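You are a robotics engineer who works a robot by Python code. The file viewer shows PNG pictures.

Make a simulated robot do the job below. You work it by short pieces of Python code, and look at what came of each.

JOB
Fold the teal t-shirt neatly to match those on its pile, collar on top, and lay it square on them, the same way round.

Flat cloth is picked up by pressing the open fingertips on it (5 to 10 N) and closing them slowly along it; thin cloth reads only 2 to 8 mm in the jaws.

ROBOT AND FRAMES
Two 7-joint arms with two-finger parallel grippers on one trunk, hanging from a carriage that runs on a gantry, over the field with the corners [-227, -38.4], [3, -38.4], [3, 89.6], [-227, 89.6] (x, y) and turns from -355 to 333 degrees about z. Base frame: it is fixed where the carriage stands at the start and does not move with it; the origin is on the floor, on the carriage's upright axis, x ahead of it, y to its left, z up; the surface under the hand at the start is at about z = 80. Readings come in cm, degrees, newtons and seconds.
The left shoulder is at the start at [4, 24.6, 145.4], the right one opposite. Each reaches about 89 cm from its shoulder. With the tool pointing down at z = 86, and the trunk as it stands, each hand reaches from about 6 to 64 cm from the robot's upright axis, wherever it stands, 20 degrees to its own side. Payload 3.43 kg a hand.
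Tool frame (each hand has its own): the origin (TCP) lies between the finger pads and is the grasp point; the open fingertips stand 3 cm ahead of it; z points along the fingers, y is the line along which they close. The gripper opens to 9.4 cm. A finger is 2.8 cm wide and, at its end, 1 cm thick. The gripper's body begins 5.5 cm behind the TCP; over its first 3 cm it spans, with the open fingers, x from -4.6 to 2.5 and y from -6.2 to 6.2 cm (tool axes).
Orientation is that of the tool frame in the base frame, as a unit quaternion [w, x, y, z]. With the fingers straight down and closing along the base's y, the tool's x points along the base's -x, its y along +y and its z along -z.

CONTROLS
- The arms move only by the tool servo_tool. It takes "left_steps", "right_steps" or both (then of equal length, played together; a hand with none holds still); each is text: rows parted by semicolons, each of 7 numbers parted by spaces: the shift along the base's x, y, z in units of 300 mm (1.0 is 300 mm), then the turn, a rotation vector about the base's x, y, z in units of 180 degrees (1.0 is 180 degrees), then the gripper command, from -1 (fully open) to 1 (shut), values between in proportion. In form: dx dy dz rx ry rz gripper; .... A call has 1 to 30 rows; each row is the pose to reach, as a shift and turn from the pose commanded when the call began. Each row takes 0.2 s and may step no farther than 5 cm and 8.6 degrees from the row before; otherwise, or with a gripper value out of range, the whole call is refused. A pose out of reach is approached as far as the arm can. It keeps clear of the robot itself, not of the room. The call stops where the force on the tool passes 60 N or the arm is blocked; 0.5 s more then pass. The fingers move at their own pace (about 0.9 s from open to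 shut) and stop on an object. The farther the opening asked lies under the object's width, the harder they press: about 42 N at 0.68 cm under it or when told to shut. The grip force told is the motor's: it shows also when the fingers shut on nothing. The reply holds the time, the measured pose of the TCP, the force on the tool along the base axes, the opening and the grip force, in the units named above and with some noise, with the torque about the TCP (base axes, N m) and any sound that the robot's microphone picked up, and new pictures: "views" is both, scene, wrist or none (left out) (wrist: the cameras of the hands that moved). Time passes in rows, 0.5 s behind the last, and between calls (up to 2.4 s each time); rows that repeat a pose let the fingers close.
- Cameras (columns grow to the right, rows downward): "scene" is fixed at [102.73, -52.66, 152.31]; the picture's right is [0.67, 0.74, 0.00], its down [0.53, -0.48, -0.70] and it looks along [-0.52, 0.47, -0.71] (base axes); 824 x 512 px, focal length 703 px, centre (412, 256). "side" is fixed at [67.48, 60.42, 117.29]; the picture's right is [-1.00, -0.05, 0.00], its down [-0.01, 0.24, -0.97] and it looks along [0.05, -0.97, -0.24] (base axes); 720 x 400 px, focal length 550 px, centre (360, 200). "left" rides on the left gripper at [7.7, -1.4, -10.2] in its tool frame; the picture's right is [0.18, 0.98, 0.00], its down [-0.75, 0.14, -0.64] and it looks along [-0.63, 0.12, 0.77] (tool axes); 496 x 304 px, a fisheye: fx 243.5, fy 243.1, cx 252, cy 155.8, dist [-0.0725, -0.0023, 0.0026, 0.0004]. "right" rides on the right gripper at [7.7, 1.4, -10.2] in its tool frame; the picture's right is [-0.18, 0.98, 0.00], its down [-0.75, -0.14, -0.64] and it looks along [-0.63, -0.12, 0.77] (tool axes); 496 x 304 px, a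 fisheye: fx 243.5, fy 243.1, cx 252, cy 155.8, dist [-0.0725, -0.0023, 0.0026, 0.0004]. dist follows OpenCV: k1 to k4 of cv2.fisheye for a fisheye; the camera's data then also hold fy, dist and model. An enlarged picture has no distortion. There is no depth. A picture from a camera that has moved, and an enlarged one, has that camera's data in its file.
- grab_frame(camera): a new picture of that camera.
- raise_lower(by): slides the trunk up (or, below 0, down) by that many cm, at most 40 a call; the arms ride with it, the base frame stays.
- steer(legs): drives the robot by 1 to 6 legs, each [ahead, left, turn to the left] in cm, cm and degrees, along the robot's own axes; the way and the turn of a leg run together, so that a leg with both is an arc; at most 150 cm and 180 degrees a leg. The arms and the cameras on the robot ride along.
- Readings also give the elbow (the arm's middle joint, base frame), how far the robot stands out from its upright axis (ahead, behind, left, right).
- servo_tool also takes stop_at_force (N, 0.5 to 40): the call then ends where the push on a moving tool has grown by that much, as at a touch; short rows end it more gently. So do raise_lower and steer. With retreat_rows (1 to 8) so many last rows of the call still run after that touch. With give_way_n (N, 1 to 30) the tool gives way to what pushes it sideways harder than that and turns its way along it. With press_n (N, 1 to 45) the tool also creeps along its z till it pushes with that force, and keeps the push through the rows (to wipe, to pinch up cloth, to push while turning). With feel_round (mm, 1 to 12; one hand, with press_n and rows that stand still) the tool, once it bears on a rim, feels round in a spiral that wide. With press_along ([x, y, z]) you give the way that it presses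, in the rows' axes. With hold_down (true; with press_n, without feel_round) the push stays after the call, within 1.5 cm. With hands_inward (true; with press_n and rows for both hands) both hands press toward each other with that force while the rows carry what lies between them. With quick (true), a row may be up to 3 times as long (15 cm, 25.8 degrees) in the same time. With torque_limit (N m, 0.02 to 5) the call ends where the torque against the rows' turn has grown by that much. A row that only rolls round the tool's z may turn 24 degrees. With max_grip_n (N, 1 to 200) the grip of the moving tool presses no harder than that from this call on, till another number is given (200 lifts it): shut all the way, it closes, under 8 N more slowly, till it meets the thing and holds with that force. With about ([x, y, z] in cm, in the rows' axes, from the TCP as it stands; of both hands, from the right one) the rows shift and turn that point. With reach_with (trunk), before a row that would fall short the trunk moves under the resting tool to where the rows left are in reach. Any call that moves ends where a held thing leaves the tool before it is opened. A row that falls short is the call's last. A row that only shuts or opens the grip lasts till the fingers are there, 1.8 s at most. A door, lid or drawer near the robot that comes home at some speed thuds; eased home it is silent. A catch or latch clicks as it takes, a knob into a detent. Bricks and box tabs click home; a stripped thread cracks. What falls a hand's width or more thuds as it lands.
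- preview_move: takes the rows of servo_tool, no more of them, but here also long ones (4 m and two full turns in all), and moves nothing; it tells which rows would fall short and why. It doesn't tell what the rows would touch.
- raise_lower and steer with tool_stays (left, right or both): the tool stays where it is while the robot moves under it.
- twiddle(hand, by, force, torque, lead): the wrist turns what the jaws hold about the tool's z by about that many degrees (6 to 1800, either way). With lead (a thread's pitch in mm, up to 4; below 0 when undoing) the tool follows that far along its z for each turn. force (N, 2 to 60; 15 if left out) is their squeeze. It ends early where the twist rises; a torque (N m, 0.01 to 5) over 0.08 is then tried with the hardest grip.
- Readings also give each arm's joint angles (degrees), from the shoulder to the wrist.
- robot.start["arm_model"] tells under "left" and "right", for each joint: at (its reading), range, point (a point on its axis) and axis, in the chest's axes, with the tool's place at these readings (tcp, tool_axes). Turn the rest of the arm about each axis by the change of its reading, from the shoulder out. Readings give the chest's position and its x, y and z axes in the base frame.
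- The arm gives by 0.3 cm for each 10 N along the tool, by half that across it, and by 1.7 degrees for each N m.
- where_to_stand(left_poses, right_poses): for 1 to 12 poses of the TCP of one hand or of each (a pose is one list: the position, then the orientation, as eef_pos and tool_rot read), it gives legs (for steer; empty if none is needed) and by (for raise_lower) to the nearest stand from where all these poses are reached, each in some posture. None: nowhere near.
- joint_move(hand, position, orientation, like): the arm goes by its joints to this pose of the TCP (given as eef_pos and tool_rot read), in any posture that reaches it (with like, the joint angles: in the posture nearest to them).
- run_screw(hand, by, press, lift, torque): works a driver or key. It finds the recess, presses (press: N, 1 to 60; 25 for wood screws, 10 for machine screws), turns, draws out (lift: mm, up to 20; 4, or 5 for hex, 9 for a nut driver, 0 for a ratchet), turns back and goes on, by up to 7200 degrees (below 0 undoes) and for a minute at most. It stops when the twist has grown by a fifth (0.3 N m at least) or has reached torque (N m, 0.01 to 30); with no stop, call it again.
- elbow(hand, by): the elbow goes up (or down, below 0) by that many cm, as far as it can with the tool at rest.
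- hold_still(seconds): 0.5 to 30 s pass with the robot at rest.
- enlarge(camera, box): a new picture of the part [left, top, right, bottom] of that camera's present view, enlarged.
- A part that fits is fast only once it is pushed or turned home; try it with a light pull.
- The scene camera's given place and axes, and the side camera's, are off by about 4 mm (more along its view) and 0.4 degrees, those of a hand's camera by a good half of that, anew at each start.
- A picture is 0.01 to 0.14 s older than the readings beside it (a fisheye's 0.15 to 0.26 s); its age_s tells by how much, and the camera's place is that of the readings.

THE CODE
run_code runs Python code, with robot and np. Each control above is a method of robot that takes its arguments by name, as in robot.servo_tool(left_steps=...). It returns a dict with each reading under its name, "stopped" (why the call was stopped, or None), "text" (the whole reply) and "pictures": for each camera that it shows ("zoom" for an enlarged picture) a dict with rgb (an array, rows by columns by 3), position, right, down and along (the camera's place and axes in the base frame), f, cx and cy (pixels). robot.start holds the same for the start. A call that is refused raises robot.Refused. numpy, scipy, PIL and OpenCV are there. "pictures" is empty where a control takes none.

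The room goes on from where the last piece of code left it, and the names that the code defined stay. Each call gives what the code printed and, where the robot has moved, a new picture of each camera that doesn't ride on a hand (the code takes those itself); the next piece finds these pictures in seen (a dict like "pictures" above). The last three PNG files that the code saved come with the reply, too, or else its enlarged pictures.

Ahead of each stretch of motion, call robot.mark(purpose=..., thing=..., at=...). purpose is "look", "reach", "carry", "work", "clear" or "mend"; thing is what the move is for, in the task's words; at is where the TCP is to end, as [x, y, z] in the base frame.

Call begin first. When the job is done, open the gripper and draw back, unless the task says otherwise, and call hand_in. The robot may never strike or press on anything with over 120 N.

Request:
begin()

```text
The code runs in /workdir/runs/start0.
time_s: 0.0
left_eef_pos: [53.9, 9.86, 104.49]
left_tool_rot: [0.0, 0.0, 1.0, 0.0]
left_force: [0.0, 0.0, 0.0]
left_ft_torque: [0.0, 0.0, 0.0]
left_grip_width: 9.4
left_finger_force: 0.1
left_joint angles: [23.3, -6.0, -16.5, 83.4, 3.8, -107.3, 13.9]
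left_elbow: [20.0, 20.2, 115.7]
right_eef_pos: [55.86, -34.94, 113.88]
right_tool_rot: [0.0, 0.0, 1.0, 0.0]
right_force: [0.0, 0.0, 0.0]
right_ft_torque: [0.0, 0.0, 0.0]
right_grip_width: 9.4
right_finger_force: 0.0
right_joint angles: [101.7, 42.6, -119.8, 79.7, -70.0, 12.3, 127.1]
right_elbow: [30.5, -45.5, 149.3]
trunk travel left (down, up): [-68.7, 9.4]
robot x, y, heading: [0.18, 0.13, -0.1]
stands out: [61.0, 9.0, 31.0, 54.0]
chest position: [0.0, -0.0, 145.39]
chest axes: [[1.0, 0.0, 0.0], [0.0, 1.0, 0.0], [0.0, 0.0, 1.0]]
at 0 s; pictures: scene, side
```

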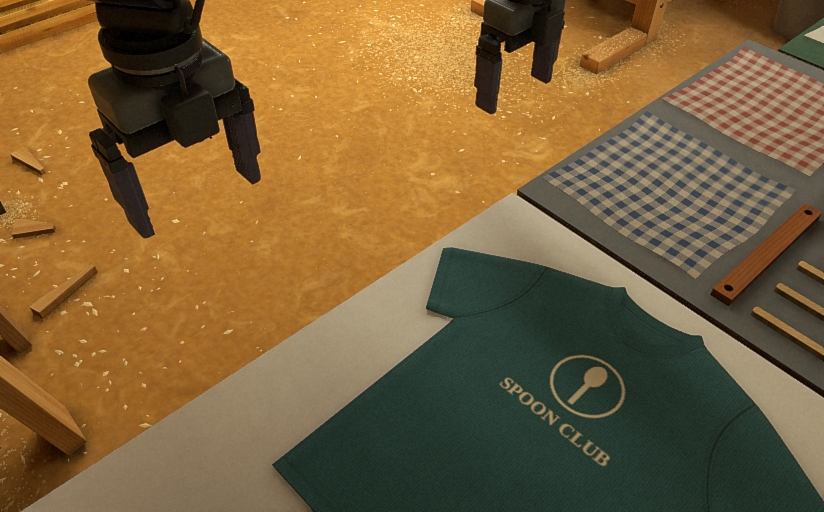

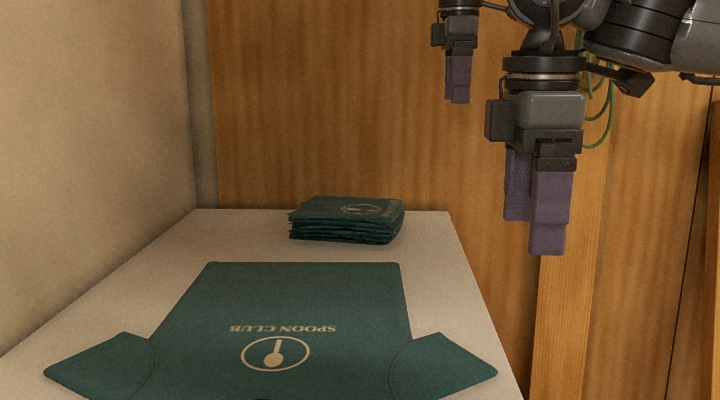

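```python
from PIL import Image
import json
print(robot.start.keys())
print(robot.start['text'])
for k,v in robot.start['pictures'].items():
    print(k,{a:b for a,b in v.items() if a!='rgb'})
print(robot.start['arm_model'])
P={}
for c in ['left','right']:
    r=robot.grab_frame(camera=c)
    print(r['text'])
    for k,v in r['pictures'].items():
        P[k]=v
        print(k,{a:b for a,b in v.items() if a!='rgb'})
        Image.fromarray(v['rgb']).resize((992,608),Image.LANCZOS).save(f'{k}0.png')
r=robot.enlarge(camera='side',box=[270,180,420,260])
v=r['pictures']['zoom']; P['pile']=v
print({a:b for a,b in v.items() if a!='rgb'}, v['rgb'].shape)
Image.fromarray(v['rgb']).save('pile0.png')
```

```text
dict_keys(['stopped', 'text', 'time_s', 'left_eef_pos', 'left_tool_rot', 'left_force', 'left_ft_torque', 'left_grip_width', 'left_finger_force', 'left_joint angles', 'left_elbow', 'right_eef_pos', 'right_tool_rot', 'right_force', 'right_ft_torque', 'right_grip_width', 'right_finger_force', 'right_joint angles', 'right_elbow', 'trunk travel left (down, up)', 'robot x, y, heading', 'stands out', 'chest position', 'chest axes', 'pictures', 'arm_model'])
time_s: 0.0
left_eef_pos: [53.9, 9.86, 104.49]
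left_tool_rot: [0.0, 0.0, 1.0, 0.0]
left_force: [0.0, 0.0, 0.0]
left_ft_torque: [0.0, 0.0, 0.0]
left_grip_width: 9.4
left_finger_force: 0.1
left_joint angles: [23.3, -6.0, -16.5, 83.4, 3.8, -107.3, 13.9]
left_elbow: [20.0, 20.2, 115.7]
right_eef_pos: [55.86, -34.94, 113.88]
right_tool_rot: [0.0, 0.0, 1.0, 0.0]
right_force: [0.0, 0.0, 0.0]
right_ft_torque: [0.0, 0.0, 0.0]
right_grip_width: 9.4
right_finger_force: 0.0
right_joint angles: [101.7, 42.6, -119.8, 79.7, -70.0, 12.3, 127.1]
right_elbow: [30.5, -45.5, 149.3]
trunk travel left (down, up): [-68.7, 9.4]
robot x, y, heading: [0.18, 0.13, -0.1]
stands out: [61.0, 9.0, 31.0, 54.0]
chest position: [0.0, -0.0, 145.39]
chest axes: [[1.0, 0.0, 0.0], [0.0, 1.0, 0.0], [0.0, 0.0, 1.0]]
scene {'position': array([102.73, -52.66, 152.31]), 'right': array([0.6726, 0.74  , 0.    ]), 'down': array([ 0.5283, -0.4802, -0.7002]), 'along': array([-0.5182,  0.471 , -0.7139]), 'f': 703.4, 'cx': 412.0, 'cy': 256.0, 'age_s': 0.1}
right {'position': array([ 48.2 , -33.48, 124.02]), 'right': array([1.860e-01, 9.826e-01, 2.000e-04]), 'down': array([ 0.7537, -0.1429,  0.6415]), 'along': array([ 0.6303, -0.1192, -0.7671]), 'f': 243.5, 'cx': 252.0, 'cy': 155.8, 'fy': 243.1, 'dist': array([-0.0725, -0.0023,  0.0026,  0.0004]), 'model': 'fisheye', 'age_s': 0.157}
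left {'position': array([ 46.11,   8.36, 114.62]), 'right': array([-1.833e-01,  9.830e-01,  2.000e-04]), 'down': array([0.7538, 0.1404, 0.6418]), 'along': array([ 0.6309,  0.1178, -0.7668]), 'f': 243.5, 'cx': 252.0, 'cy': 155.8, 'fy': 243.1, 'dist': array([-0.0725, -0.0023,  0.0026,  0.0004]), 'model': 'fisheye', 'age_s': 0.178}
side {'position': array([ 67.48,  60.42, 117.29]), 'right': array([-0.9989, -0.0465,  0.    ]), 'down': array([-0.0114,  0.2441, -0.9697]), 'along': array([ 0.0451, -0.9686, -0.2444]), 'f': 549.5, 'cx': 360.0, 'cy': 200.0, 'age_s': 0.097}
{'left': {'at': [23.27, -6.03, -16.52, 83.37, 3.81, -107.34, 13.91], 'range': [[-66.0, 170.0], [-23.0, 147.0], [-147.0, 147.0], [2.0, 144.0], [-84.0, 84.0], [-115.0, 115.0], [-172.0, 172.0]], 'point': [[4.0, 17.32, 0.0], [4.0, 24.62, 0.0], [7.99, 23.55, -9.28], [20.03, 20.17, -29.68], [46.65, 11.66, -24.23], [53.89, 9.87, -21.9], [53.89, 9.87, -27.4]], 'axis': [[0.0, -1.0, 0.0], [0.9187, 0.0, 0.395], [-0.3928, 0.1051, 0.9136], [-0.301, -0.9534, -0.0198], [-0.2898, 0.0717, 0.9544], [-0.24, -0.9708, 0.0001], [-0.0005, 0.0002, 1.0]], 'slides': [False, False, False, False, False, False, False], 'tcp': [53.9, 9.86, -40.9], 'tool_axes': [[-1.0, -0.0004, -0.0005], [-0.0004, 1.0, -0.0002], [0.0005, -0.0002, -1.0]]}, 'right': {'at': [101.72, 42.58, -119.77, 79.71, -70.0, 12.26, 127.08], 'range': [[-66.0, 170.0], [-23.0, 147.0], [-147.0, 147.0], [2.0, 144.0], [-84.0, 84.0], [-115.0, 115.0], [-172.0, 172.0]], 'point': [[4.0, -17.32, 0.0], [4.0, -24.62, 0.0], [11.33, -31.5, 1.52], [30.54, -45.54, 3.92], [54.85, -33.6, -4.87], [55.85, -34.93, -12.51], [55.85, -34.93, -18.01]], 'axis': [[0.0, -1.0, 0.0], [0.2031, 0.0, -0.9792], [0.721, -0.6766, 0.1496], [0.1526, 0.3656, 0.9182], [0.5886, -0.7799, 0.2127], [0.7982, 0.6024, 0.0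], [0.0002, -0.0004, -1.0]], 'slides': [False, False, False, False, False, False, False], 'tcp': [55.86, -34.94, -31.51], 'tool_axes': [[-1.0, 0.0007, -0.0002], [0.0007, 1.0, -0.0004], [0.0002, -0.0004, -1.0]]}}
taken
left {'position': array([ 46.11,   8.36, 114.62]), 'right': array([-1.833e-01,  9.830e-01,  2.000e-04]), 'down': array([0.7538, 0.1404, 0.6418]), 'along': array([ 0.6309,  0.1178, -0.7668]), 'f': 243.5, 'cx': 252.0, 'cy': 155.8, 'fy': 243.1, 'dist': array([-0.0725, -0.0023,  0.0026,  0.0004]), 'model': 'fisheye', 'age_s': 0.178}
taken
right {'position': array([ 48.2 , -33.48, 124.02]), 'right': array([1.860e-01, 9.826e-01, 2.000e-04]), 'down': array([ 0.7537, -0.1429,  0.6415]), 'along': array([ 0.6303, -0.1192, -0.7671]), 'f': 243.5, 'cx': 252.0, 'cy': 155.8, 'fy': 243.1, 'dist': array([-0.0725, -0.0023,  0.0026,  0.0004]), 'model': 'fisheye', 'age_s': 0.157}
{'position': array([ 67.48,  60.42, 117.29]), 'right': array([-0.9989, -0.0465,  0.    ]), 'down': array([-0.0114,  0.2441, -0.9697]), 'along': array([ 0.0451, -0.9686, -0.2444]), 'f': 2637.6, 'cx': 432.0, 'cy': 104.0, 'age_s': 0.097} (400, 720, 3)
at 0 s; pictures: left0.png, right0.png, pile0.png
```

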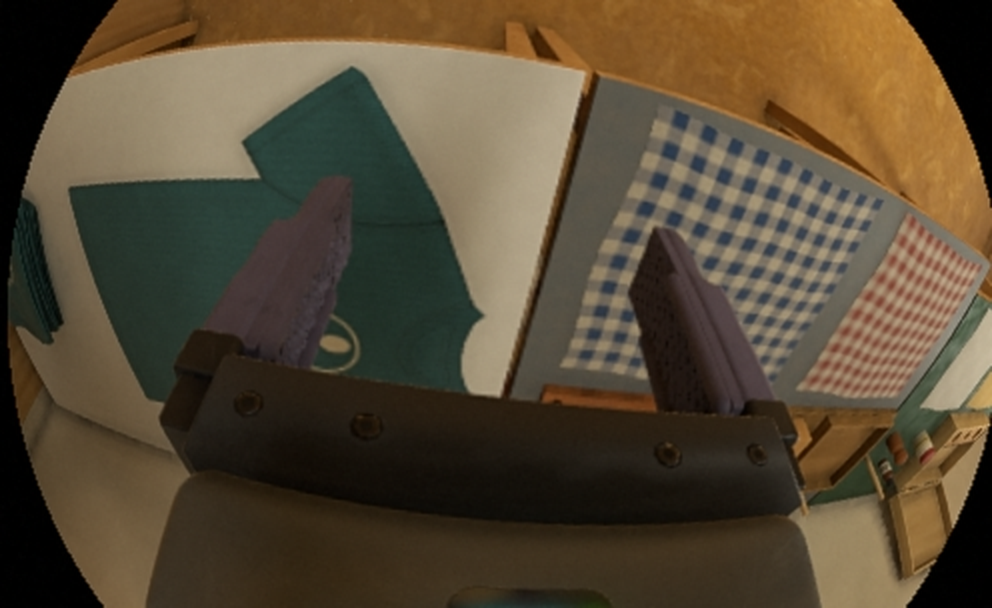

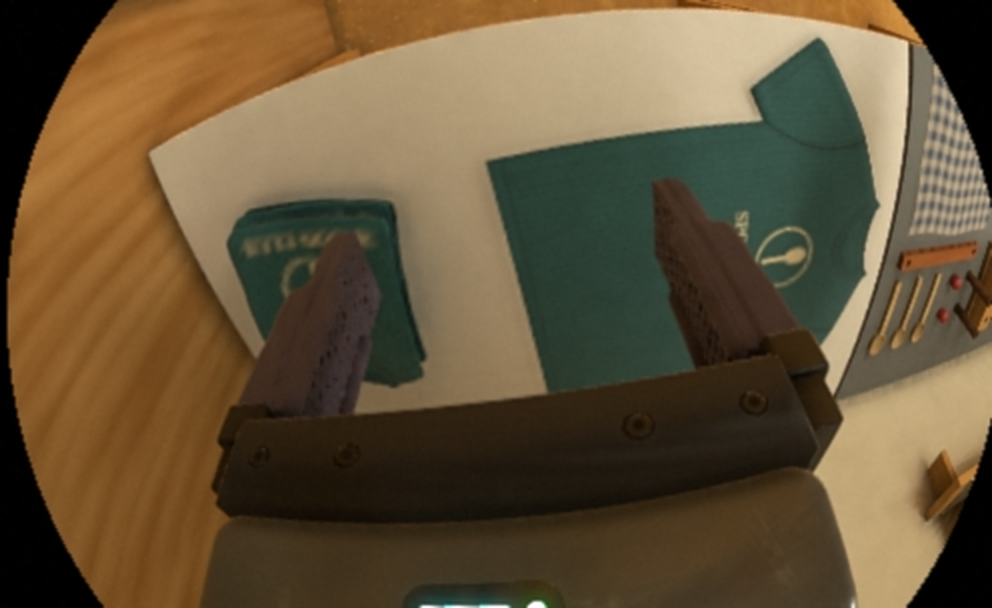

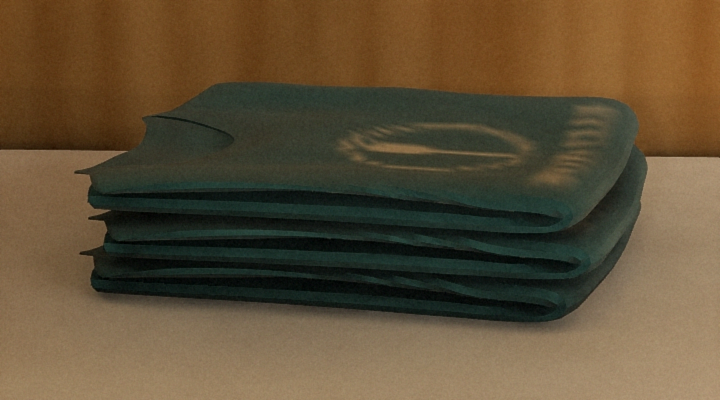

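```python
import cv2
from PIL import ImageDraw
def proj(cam,X):
    X=np.asarray(X,float)
    d=X-cam['position']
    x=d@cam['right'];y=d@cam['down'];z=d@cam['along']
    if cam.get('model')=='fisheye':
        r=np.hypot(x,y)+1e-9; th=np.arctan2(r,z); k=cam['dist']
        td=th*(1+k[0]*th**2+k[1]*th**4+k[2]*th**6+k[3]*th**8)
        u=cam['cx']+cam['f']*td*x/r; v=cam['cy']+cam['fy']*td*y/r
        u=np.where(th<1.5,u,-1e3)
    else:
        zz=np.where(z>1e-3,z,1e-3)
        u=cam['cx']+cam['f']*x/zz; v=cam['cy']+cam.get('fy',cam['f'])*y/zz
    return np.stack([u,v],-1)
def ray(cam,u,v):
    if cam.get('model')=='fisheye':
        a=(u-cam['cx'])/cam['f'];b=(v-cam['cy'])/cam['fy'];td=np.hypot(a,b)+1e-12;th=td;k=cam['dist']
        for i in range(30): th=td/(1+k[0]*th**2+k[1]*th**4+k[2]*th**6+k[3]*th**8)
        d=np.array([np.sin(th)*a/td,np.sin(th)*b/td,np.cos(th)])
    else:
        d=np.array([(u-cam['cx'])/cam['f'],(v-cam['cy'])/cam.get('fy',cam['f']),1])
    d=d[0]*cam['right']+d[1]*cam['down']+d[2]*cam['along']
    return d/np.linalg.norm(d)
def onz(cam,u,v,z=80):
    d=ray(cam,u,v);return cam['position']+d*(z-cam['position'][2])/d[2]
def tri(*obs):
    A=np.zeros((3,3));b=np.zeros(3)
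    for cam,u,v in obs:
        d=ray(cam,u,v);M=np.eye(3)-np.outer(d,d);A+=M;b+=M@cam['position']
    X=np.linalg.solve(A,b)
    return X,[np.round(proj(c,X)-[u,v],1) for c,u,v in obs]
def ortho(cam,xr=(35,115),yr=(-85,25),z=80,s=9,grid=10,gain=1.3):
    # up = +x, right = -y
    xs=np.arange(xr[1],xr[0],-1/s);ys=np.arange(yr[1],yr[0],-1/s)
    X,Y=np.meshgrid(xs,ys,indexing='ij')
    uv=proj(cam,np.stack([X,Y,np.full_like(X,z)],-1)).astype(np.float32)
    im=cv2.remap(cam['rgb'],uv[...,0]-.5,uv[...,1]-.5,cv2.INTER_CUBIC)
    im=Image.fromarray(np.clip(im*float(gain),0,255).astype(np.uint8));d=ImageDraw.Draw(im,'RGBA')
    if grid:
        for x in range(int(np.ceil(xr[0]/grid))*grid,int(xr[1])+1,grid):
            d.line([0,(xr[1]-x)*s,im.width,(xr[1]-x)*s],fill=(255,255,0,70));d.text((2,(xr[1]-x)*s),str(x),fill=(255,255,0))
        for y in range(int(np.ceil(yr[0]/grid))*grid,int(yr[1])+1,grid):
            d.line([(yr[1]-y)*s,0,(yr[1]-y)*s,im.height],fill=(255,255,0,70));d.text(((yr[1]-y)*s+2,2),str(y),fill=(255,255,0))
    return im
S=robot.start['pictures']
ortho(S['scene']).save('o1.png');ortho(S['side']).save('o2.png');ortho(P['right']).save('o3.png')
```

```text
at 0 s; pictures: o1.png, o2.png, o3.png
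```

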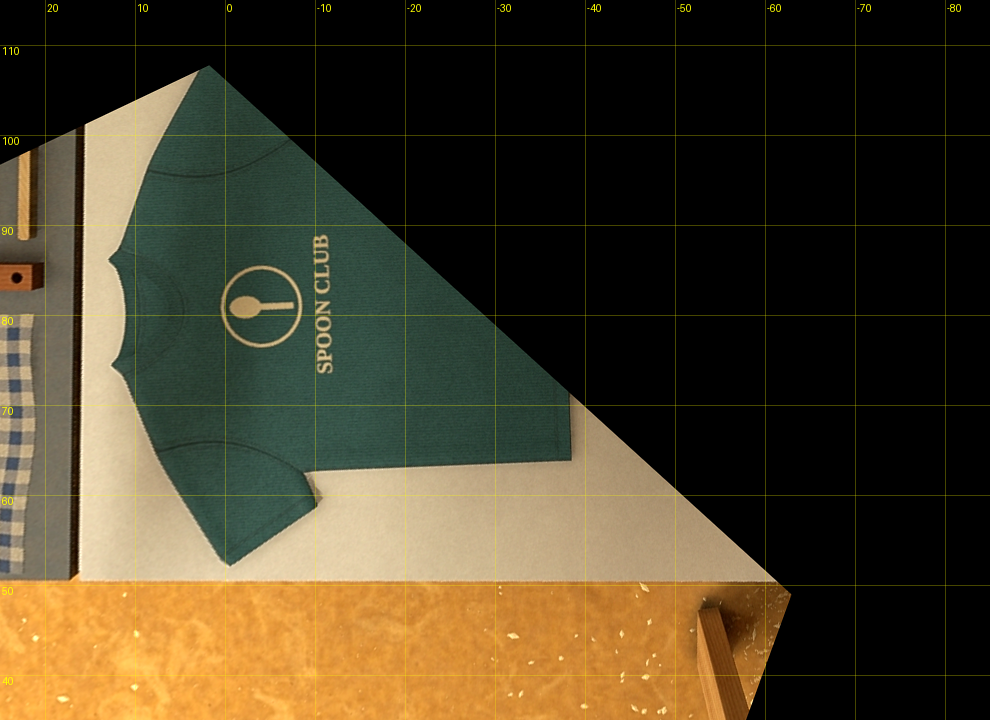

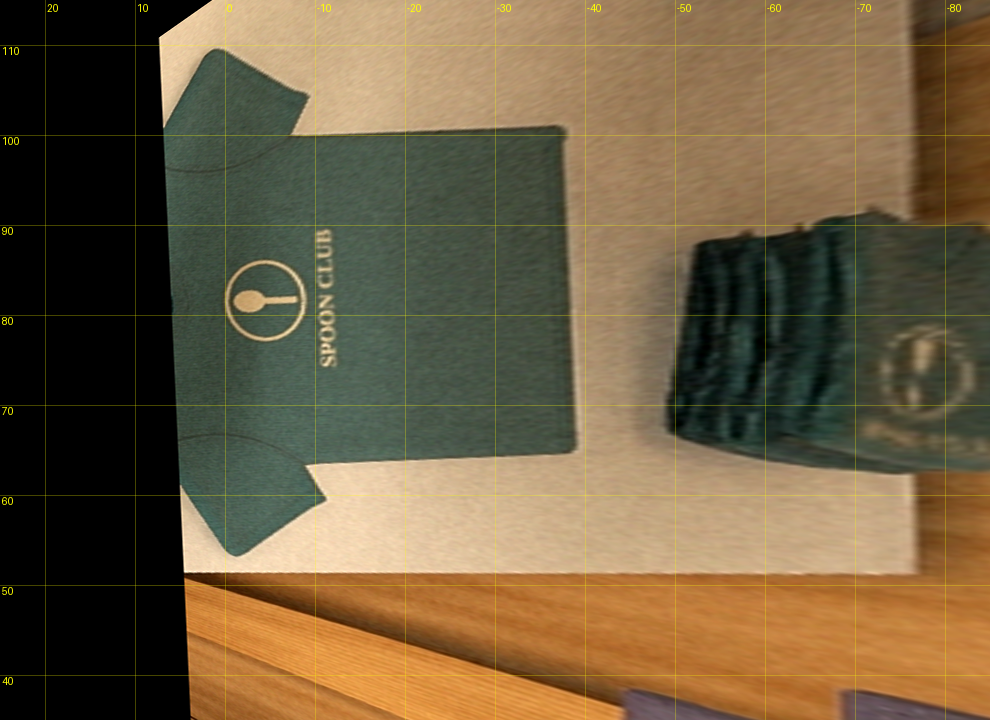

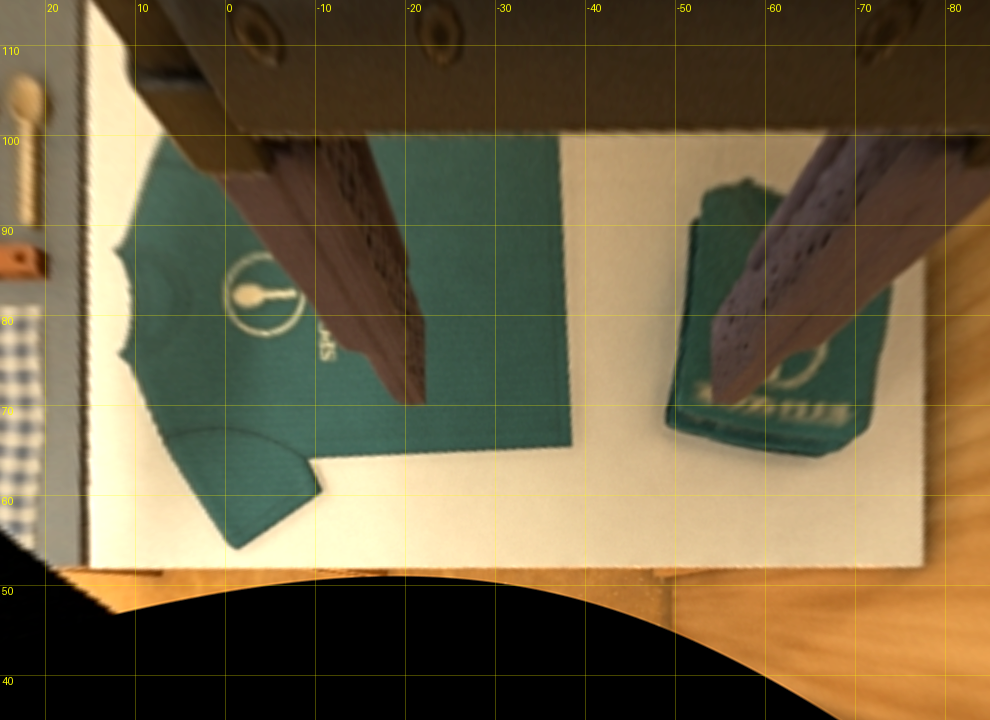

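```python
def zoom(c,box,name=None,gain=1.0):
    r=robot.enlarge(camera=c,box=box);v=r['pictures']['zoom']
    if name: Image.fromarray(np.clip(v['rgb']*float(gain),0,255).astype(np.uint8)).save(name)
    return v
Z1=zoom('right',[95,80,235,205],'z1.png',1.6)
Z2=zoom('side',[280,185,410,255],'z2.png',1.9)
Z3=zoom('scene',[560,260,760,390],'z3.png',1.9)
for z in (Z1,Z2,Z3): print({a:b for a,b in z.items() if a!='rgb'}, z['rgb'].shape)
```

```text
{'position': array([ 48.2 , -33.48, 124.02]), 'right': array([1.860e-01, 9.826e-01, 2.000e-04]), 'down': array([ 0.7537, -0.1429,  0.6415]), 'along': array([ 0.6303, -0.1192, -0.7671]), 'f': 650.2, 'cx': 541.3, 'cy': 296.6, 'age_s': 0.157} (496, 496, 3)
{'position': array([ 67.48,  60.42, 117.29]), 'right': array([-0.9989, -0.0465,  0.    ]), 'down': array([-0.0114,  0.2441, -0.9697]), 'along': array([ 0.0451, -0.9686, -0.2444]), 'f': 3043.4, 'cx': 443.1, 'cy': 89.2, 'age_s': 0.097} (400, 720, 3)
{'position': array([102.73, -52.66, 152.31]), 'right': array([0.6726, 0.74  , 0.    ]), 'down': array([ 0.5283, -0.4802, -0.7002]), 'along': array([-0.5182,  0.471 , -0.7139]), 'f': 2770.1, 'cx': -564.7, 'cy': -15.8, 'age_s': 0.1} (512, 824, 3)
at 0 s; pictures: z1.png, z2.png, z3.png
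```

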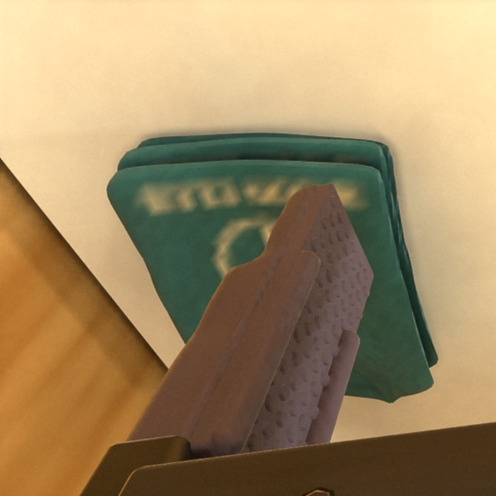

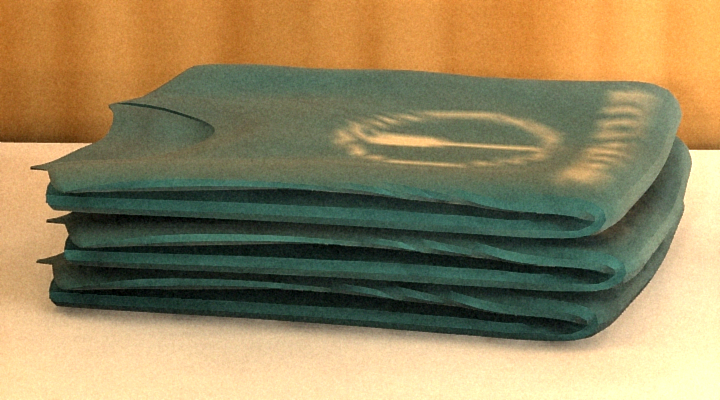

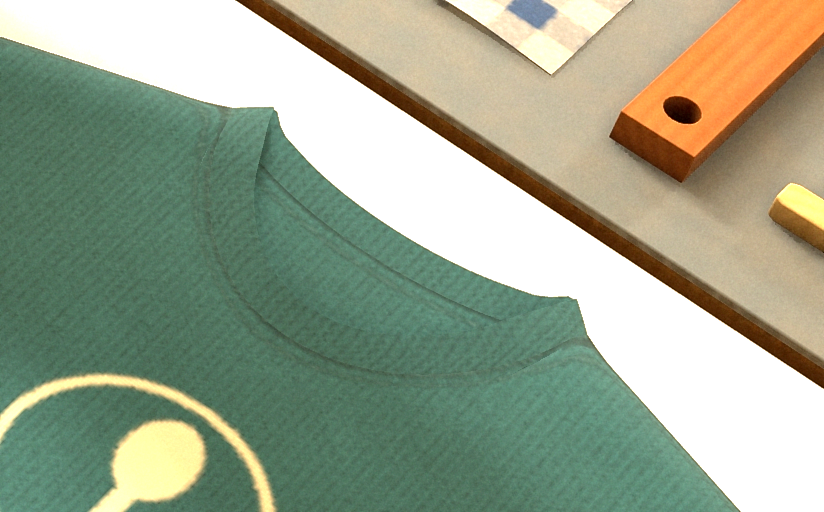

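```python
import time
def tiles(c,boxes):
    return [zoom(c,b) for b in boxes]
def ortho_multi(cams,xr=(35,115),yr=(-85,25),z=80,s=9,grid=10,gain=1.3,raw=False):
    xs=xr[1]-(np.arange(int((xr[1]-xr[0])*s))+.5)/s;ys=yr[1]-(np.arange(int((yr[1]-yr[0])*s))+.5)/s
    X,Y=np.meshgrid(xs,ys,indexing='ij');W=np.stack([X,Y,np.full_like(X,z)],-1)
    out=np.zeros(X.shape+(3,),np.uint8)
    for cam in cams:
        uv=proj(cam,W).astype(np.float32);h,w=cam['rgb'].shape[:2]
        m=(uv[...,0]>1)&(uv[...,0]<w-1)&(uv[...,1]>1)&(uv[...,1]<h-1)
        im=cv2.remap(cam['rgb'],uv[...,0]-.5,uv[...,1]-.5,cv2.INTER_LINEAR);out[m]=im[m]
    if raw: return out
    im=Image.fromarray(np.clip(out*float(gain),0,255).astype(np.uint8));d=ImageDraw.Draw(im,'RGBA')
    if grid:
        for x in range(int(np.ceil(xr[0]/grid))*grid,int(xr[1])+1,grid):
            d.line([0,(xr[1]-x)*s,im.width,(xr[1]-x)*s],fill=(255,255,0,70));d.text((2,(xr[1]-x)*s),str(x),fill=(255,255,0))
        for y in range(int(np.ceil(yr[0]/grid))*grid,int(yr[1])+1,grid):
            d.line([(yr[1]-y)*s,0,(yr[1]-y)*s,im.height],fill=(255,255,0,70));d.text(((yr[1]-y)*s+2,2),str(y),fill=(255,255,0))
    return im
TR=tiles('right',[[60,20,220,180],[180,0,340,160],[200,60,360,220],[330,0,470,140],[340,70,470,200]])
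TL=tiles('left',[[10,60,150,220],[90,10,250,170],[130,90,270,220],[240,10,400,190]])
TS=tiles('side',[[30,280,270,400],[260,280,520,400],[180,190,470,300]])
kw=dict(xr=(45,115),yr=(-45,25),s=14,grid=5)
ortho_multi([P['right']]+TR,**kw).save('o1.png');ortho_multi([P['left']]+TL,**kw).save('o2.png');ortho_multi([S['side']]+TS,**kw).save('o3.png')
```

```text
at 0 s; pictures: o1.png, o2.png, o3.png
```

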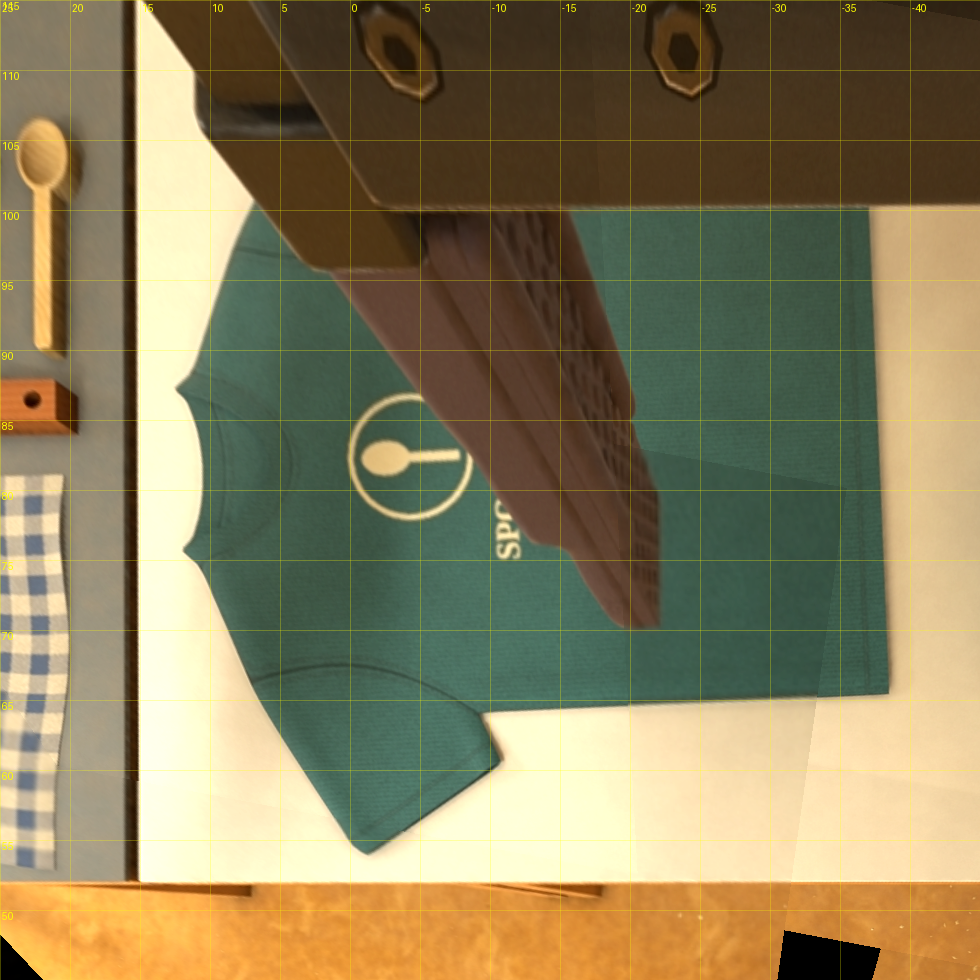

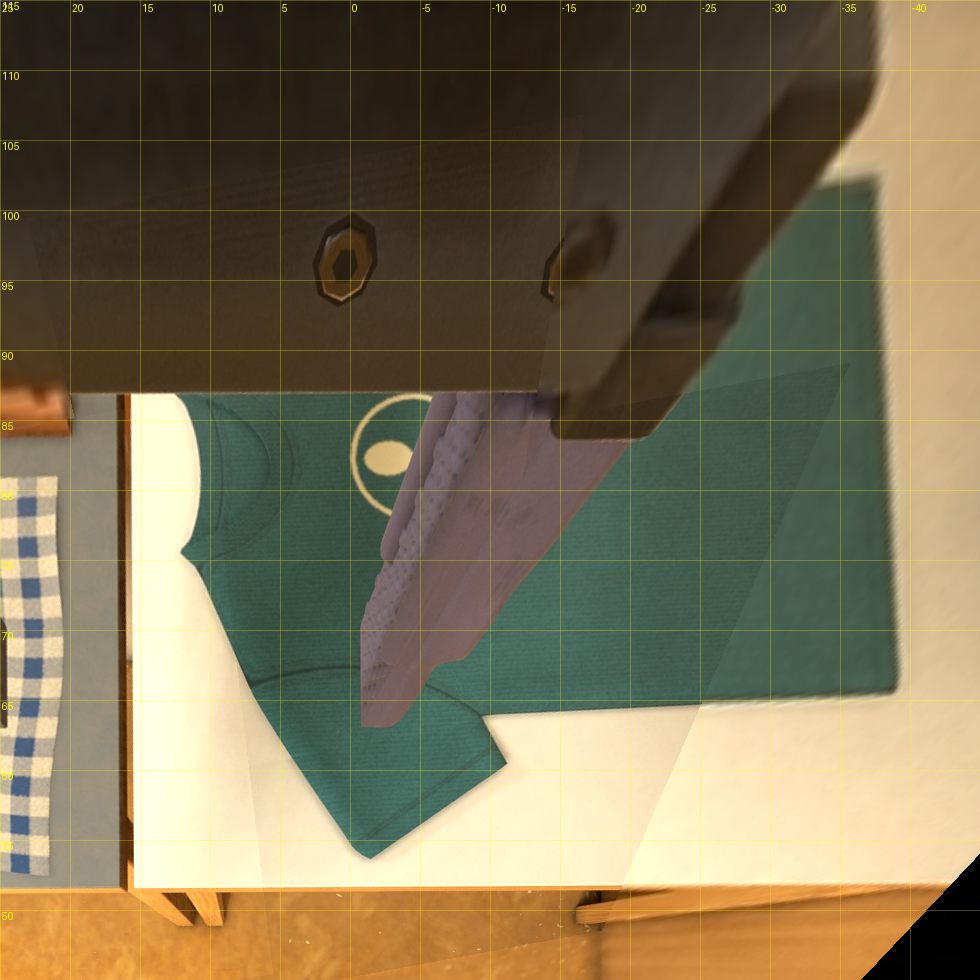

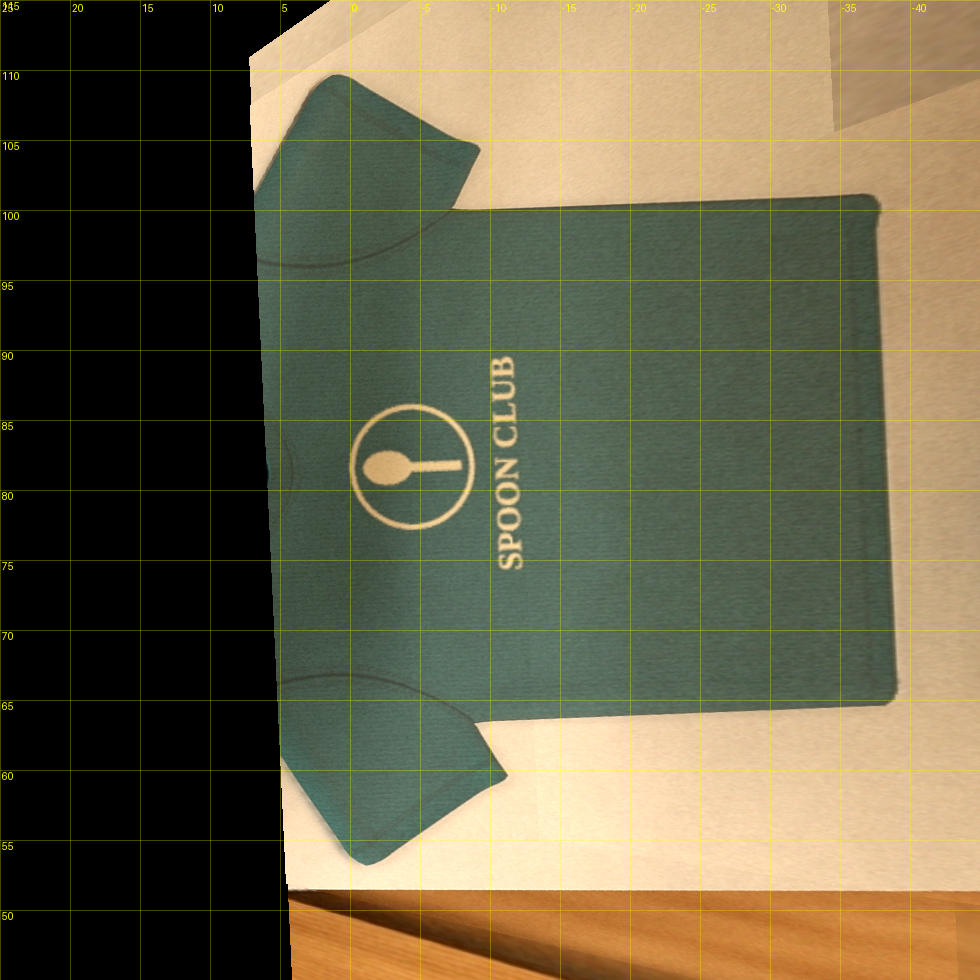

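```python
TC=tiles('scene',[[400,220,660,380],[560,260,824,424],[250,350,510,512],[470,330,760,512]])
ortho_multi([S['scene']]+TC,**kw).save('o1.png')
kw2=dict(xr=(55,100),yr=(-85,-40),s=16,grid=5,gain=1.7)
a=ortho_multi([P['right']]+TR+[Z1],z=85,**kw2);b=ortho_multi([S['side'],Z2],z=85,**kw2)
im=Image.new('RGB',(a.width*2,a.height));im.paste(a,(0,0));im.paste(b,(a.width,0));im.save('o2.png')
Z4=zoom('right',[20,0,240,120],'z3.png',1.2)
try:
    import numba;print('numba')
except Exception as e: print(e)
import os,shutil;print(os.cpu_count(),shutil.which('gcc'),shutil.which('cc'))
```

```text
No module named 'numba'
2 None None
at 0 s; pictures: o1.png, o2.png, z3.png
```

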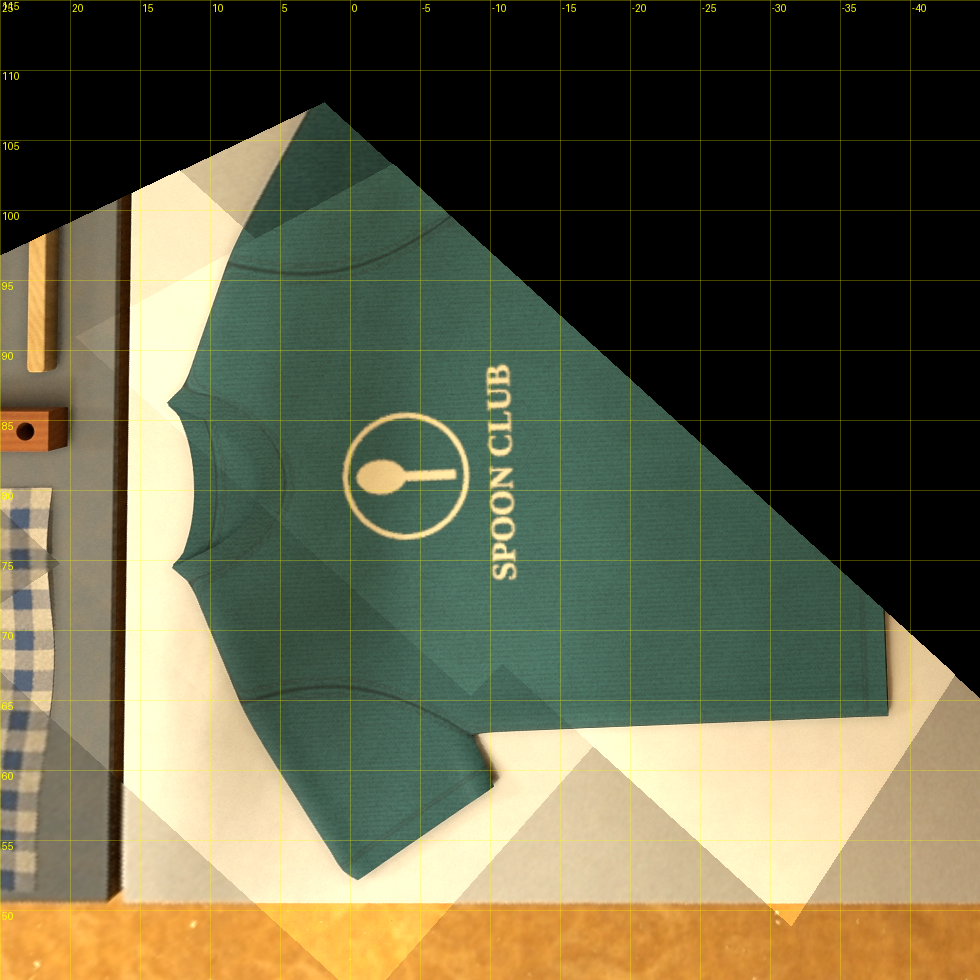

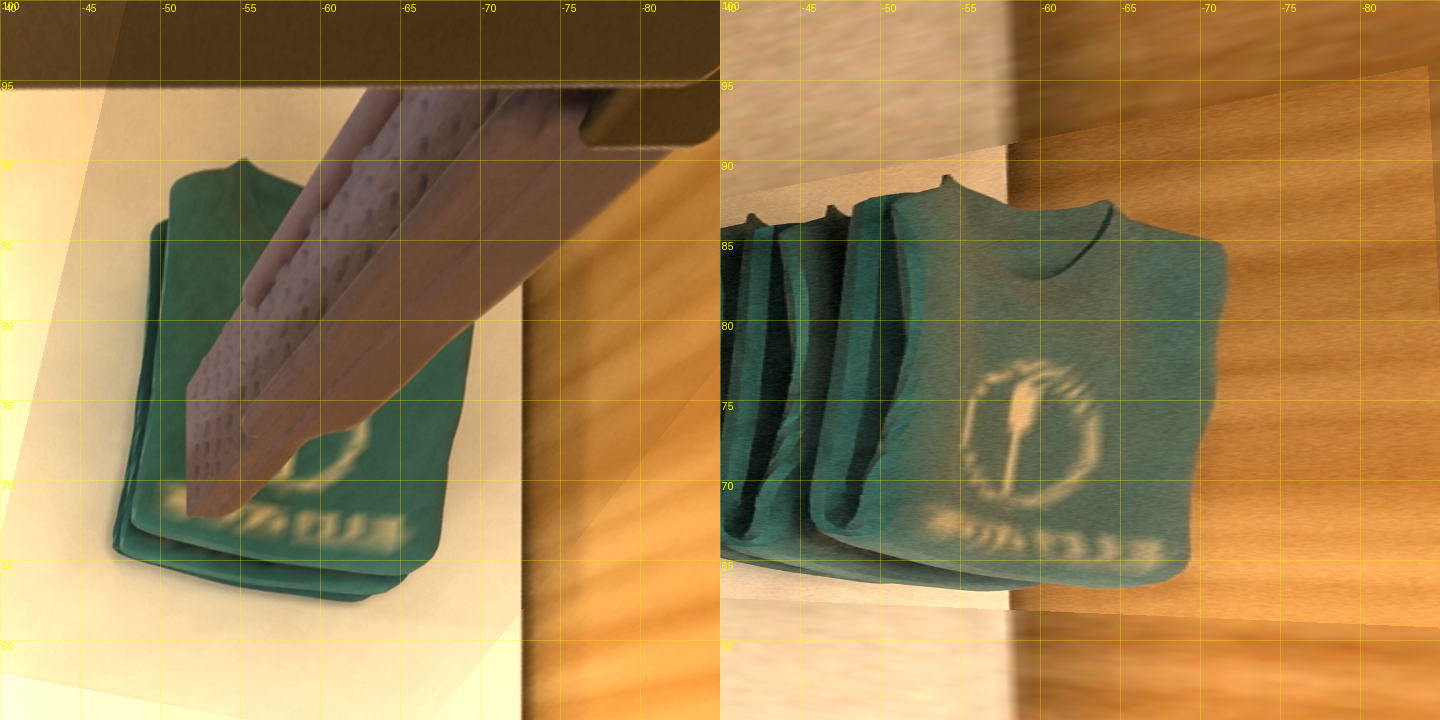

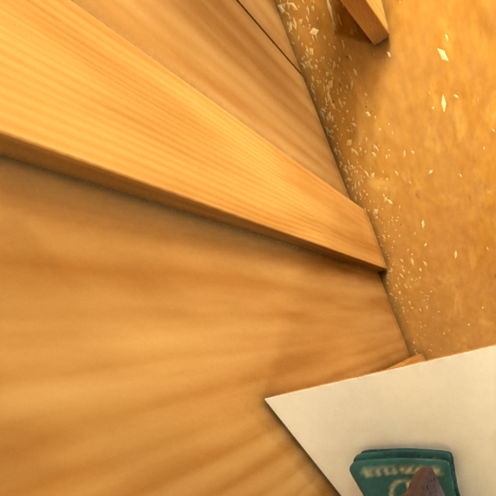

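```python
from scipy.spatial.transform import Rotation as Rot
from scipy.optimize import least_squares
base={'right':P['right'],'left':P['left'],'side':S['side'],'scene':S['scene']}
F={'right':dict(cn=(184,550),cf=(176,388),bowl=(386,458),hand=(459,455),un=(482,713),sl=(503,761),hn=(889,693),tc=(138,881),ah=(251,684)),
'left':dict(cn=(181,552),bowl=(389,458),un=(482,716),sl=(507,763),hn=(897,692),tc=(134,887),ah=(250,686),hf=(879,173)),
'side':dict(bowl=(387,468),hand=(461,465),un=(474,723),sl=(508,776),hn=(897,705),hf=(880,194)),
'scene':dict(cn=(172,567),cf=(167,403),bowl=(380,477),hand=(456,474),un=(472,734),sl=(494,786),hn=(888,715),tc=(123,903),ah=(241,704))}
obs=[]
for c,d in F.items():
    for k,(a,b) in d.items(): obs.append((c,k,ray(base[c],*proj(base[c],[115-b/14,25-a/14,80]))))
# table's far-right corner, pile collar tip
obs.append(('right','tr',ray(Z4,265,399)))
obs.append(('side','tr',ray(S['side'],448.5,211)))
obs.append(('right','pc',ray(Z1,391,403)));obs.append(('side','pc',ray(Z2,30,168)))
names=sorted({k for _,k,_ in obs});cn=list(base)
X0={}
for c,k,d in obs:
    zz=85 if k=='pc' else 80
    X0[k]=base[c]['position']+d*(zz-base[c]['position'][2])/d[2]
def res(p):
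    r=[];pts=p[25:].reshape(-1,3);z0=p[24]
    for i,c in enumerate(cn):
        s=(0.25,0.25) if c in('left','right') else (0.45,0.4)
        r+=list(p[6*i:6*i+3]/s[0]*1.4)+list(np.degrees(p[6*i+3:6*i+6])/s[1]*1.4)
    for c,k,d in obs:
        i=cn.index(c);dd=Rot.from_rotvec(p[6*i+3:6*i+6]).apply(d);v=pts[names.index(k)]-base[c]['position']-p[6*i:6*i+3]
        r+=list((v-dd*(v@dd))/0.08)
    for k,X in zip(names,pts):
        if k in('tc','tr'): r.append((X[2]-z0)/0.03)
        elif k!='pc': r.append((X[2]-z0-0.4)/0.3)
    r.append((z0-80)/0.5)
    return np.array(r)
p0=np.concatenate([np.zeros(24),[80]]+[X0[k] for k in names])
sol=least_squares(res,p0);p=sol.x
print('z0',p[24],'cost',sol.cost)
CORR={}
for i,c in enumerate(cn):
    print(c,p[6*i:6*i+3].round(2),np.degrees(p[6*i+3:6*i+6]).round(2));CORR[c]=p[6*i:6*i+6].copy()
for k,X in zip(names,p[25:].reshape(-1,3)): print(k,X.round(2))
for uv in [(385,270),(410,352),(368,212),(345,192),(303,72),(275,0)]: print('wall',onz(Z4,*uv,z=0).round(1))
```

```text
z0 79.78591792246498 cost 14.837477573222133
right [-0.17 -0.07  0.16] [0.09 0.11 0.03]
left [ 0.06  0.09 -0.05] [ 0.09  0.05 -0.13]
side [ 0.08 -0.26 -0.01] [ 0.   -0.17  0.28]
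scene [ 0.26  0.17 -0.28] [-0.08 -0.52  0.09]
ah [65.93  7.22 80.05]
bowl [81.99 -2.6  80.18]
cf [87.14 12.63 80.02]
cn [75.56 12.14 80.  ]
hand [82.21 -7.86 80.16]
hf [101.46 -36.89  80.48]
hn [ 65.29 -38.53  80.22]
pc [ 90.07 -55.37  84.78]
sl [ 60.3  -10.91  80.29]
tc [51.77 15.62 79.79]
tr [ 51.88 -77.75  79.79]
un [63.85 -9.23 79.99]
wall [ 28.6 -76.1   0. ]
wall [ 54.3 -78.4  -0. ]
wall [ 14.9 -74.6   0. ]
wall [  9.8 -79.6   0. ]
wall [-10.2 -78.4   0. ]
wall [-19.4 -78.5   0. ]
at 0 s; pictures: none, as the robot has not moved
```

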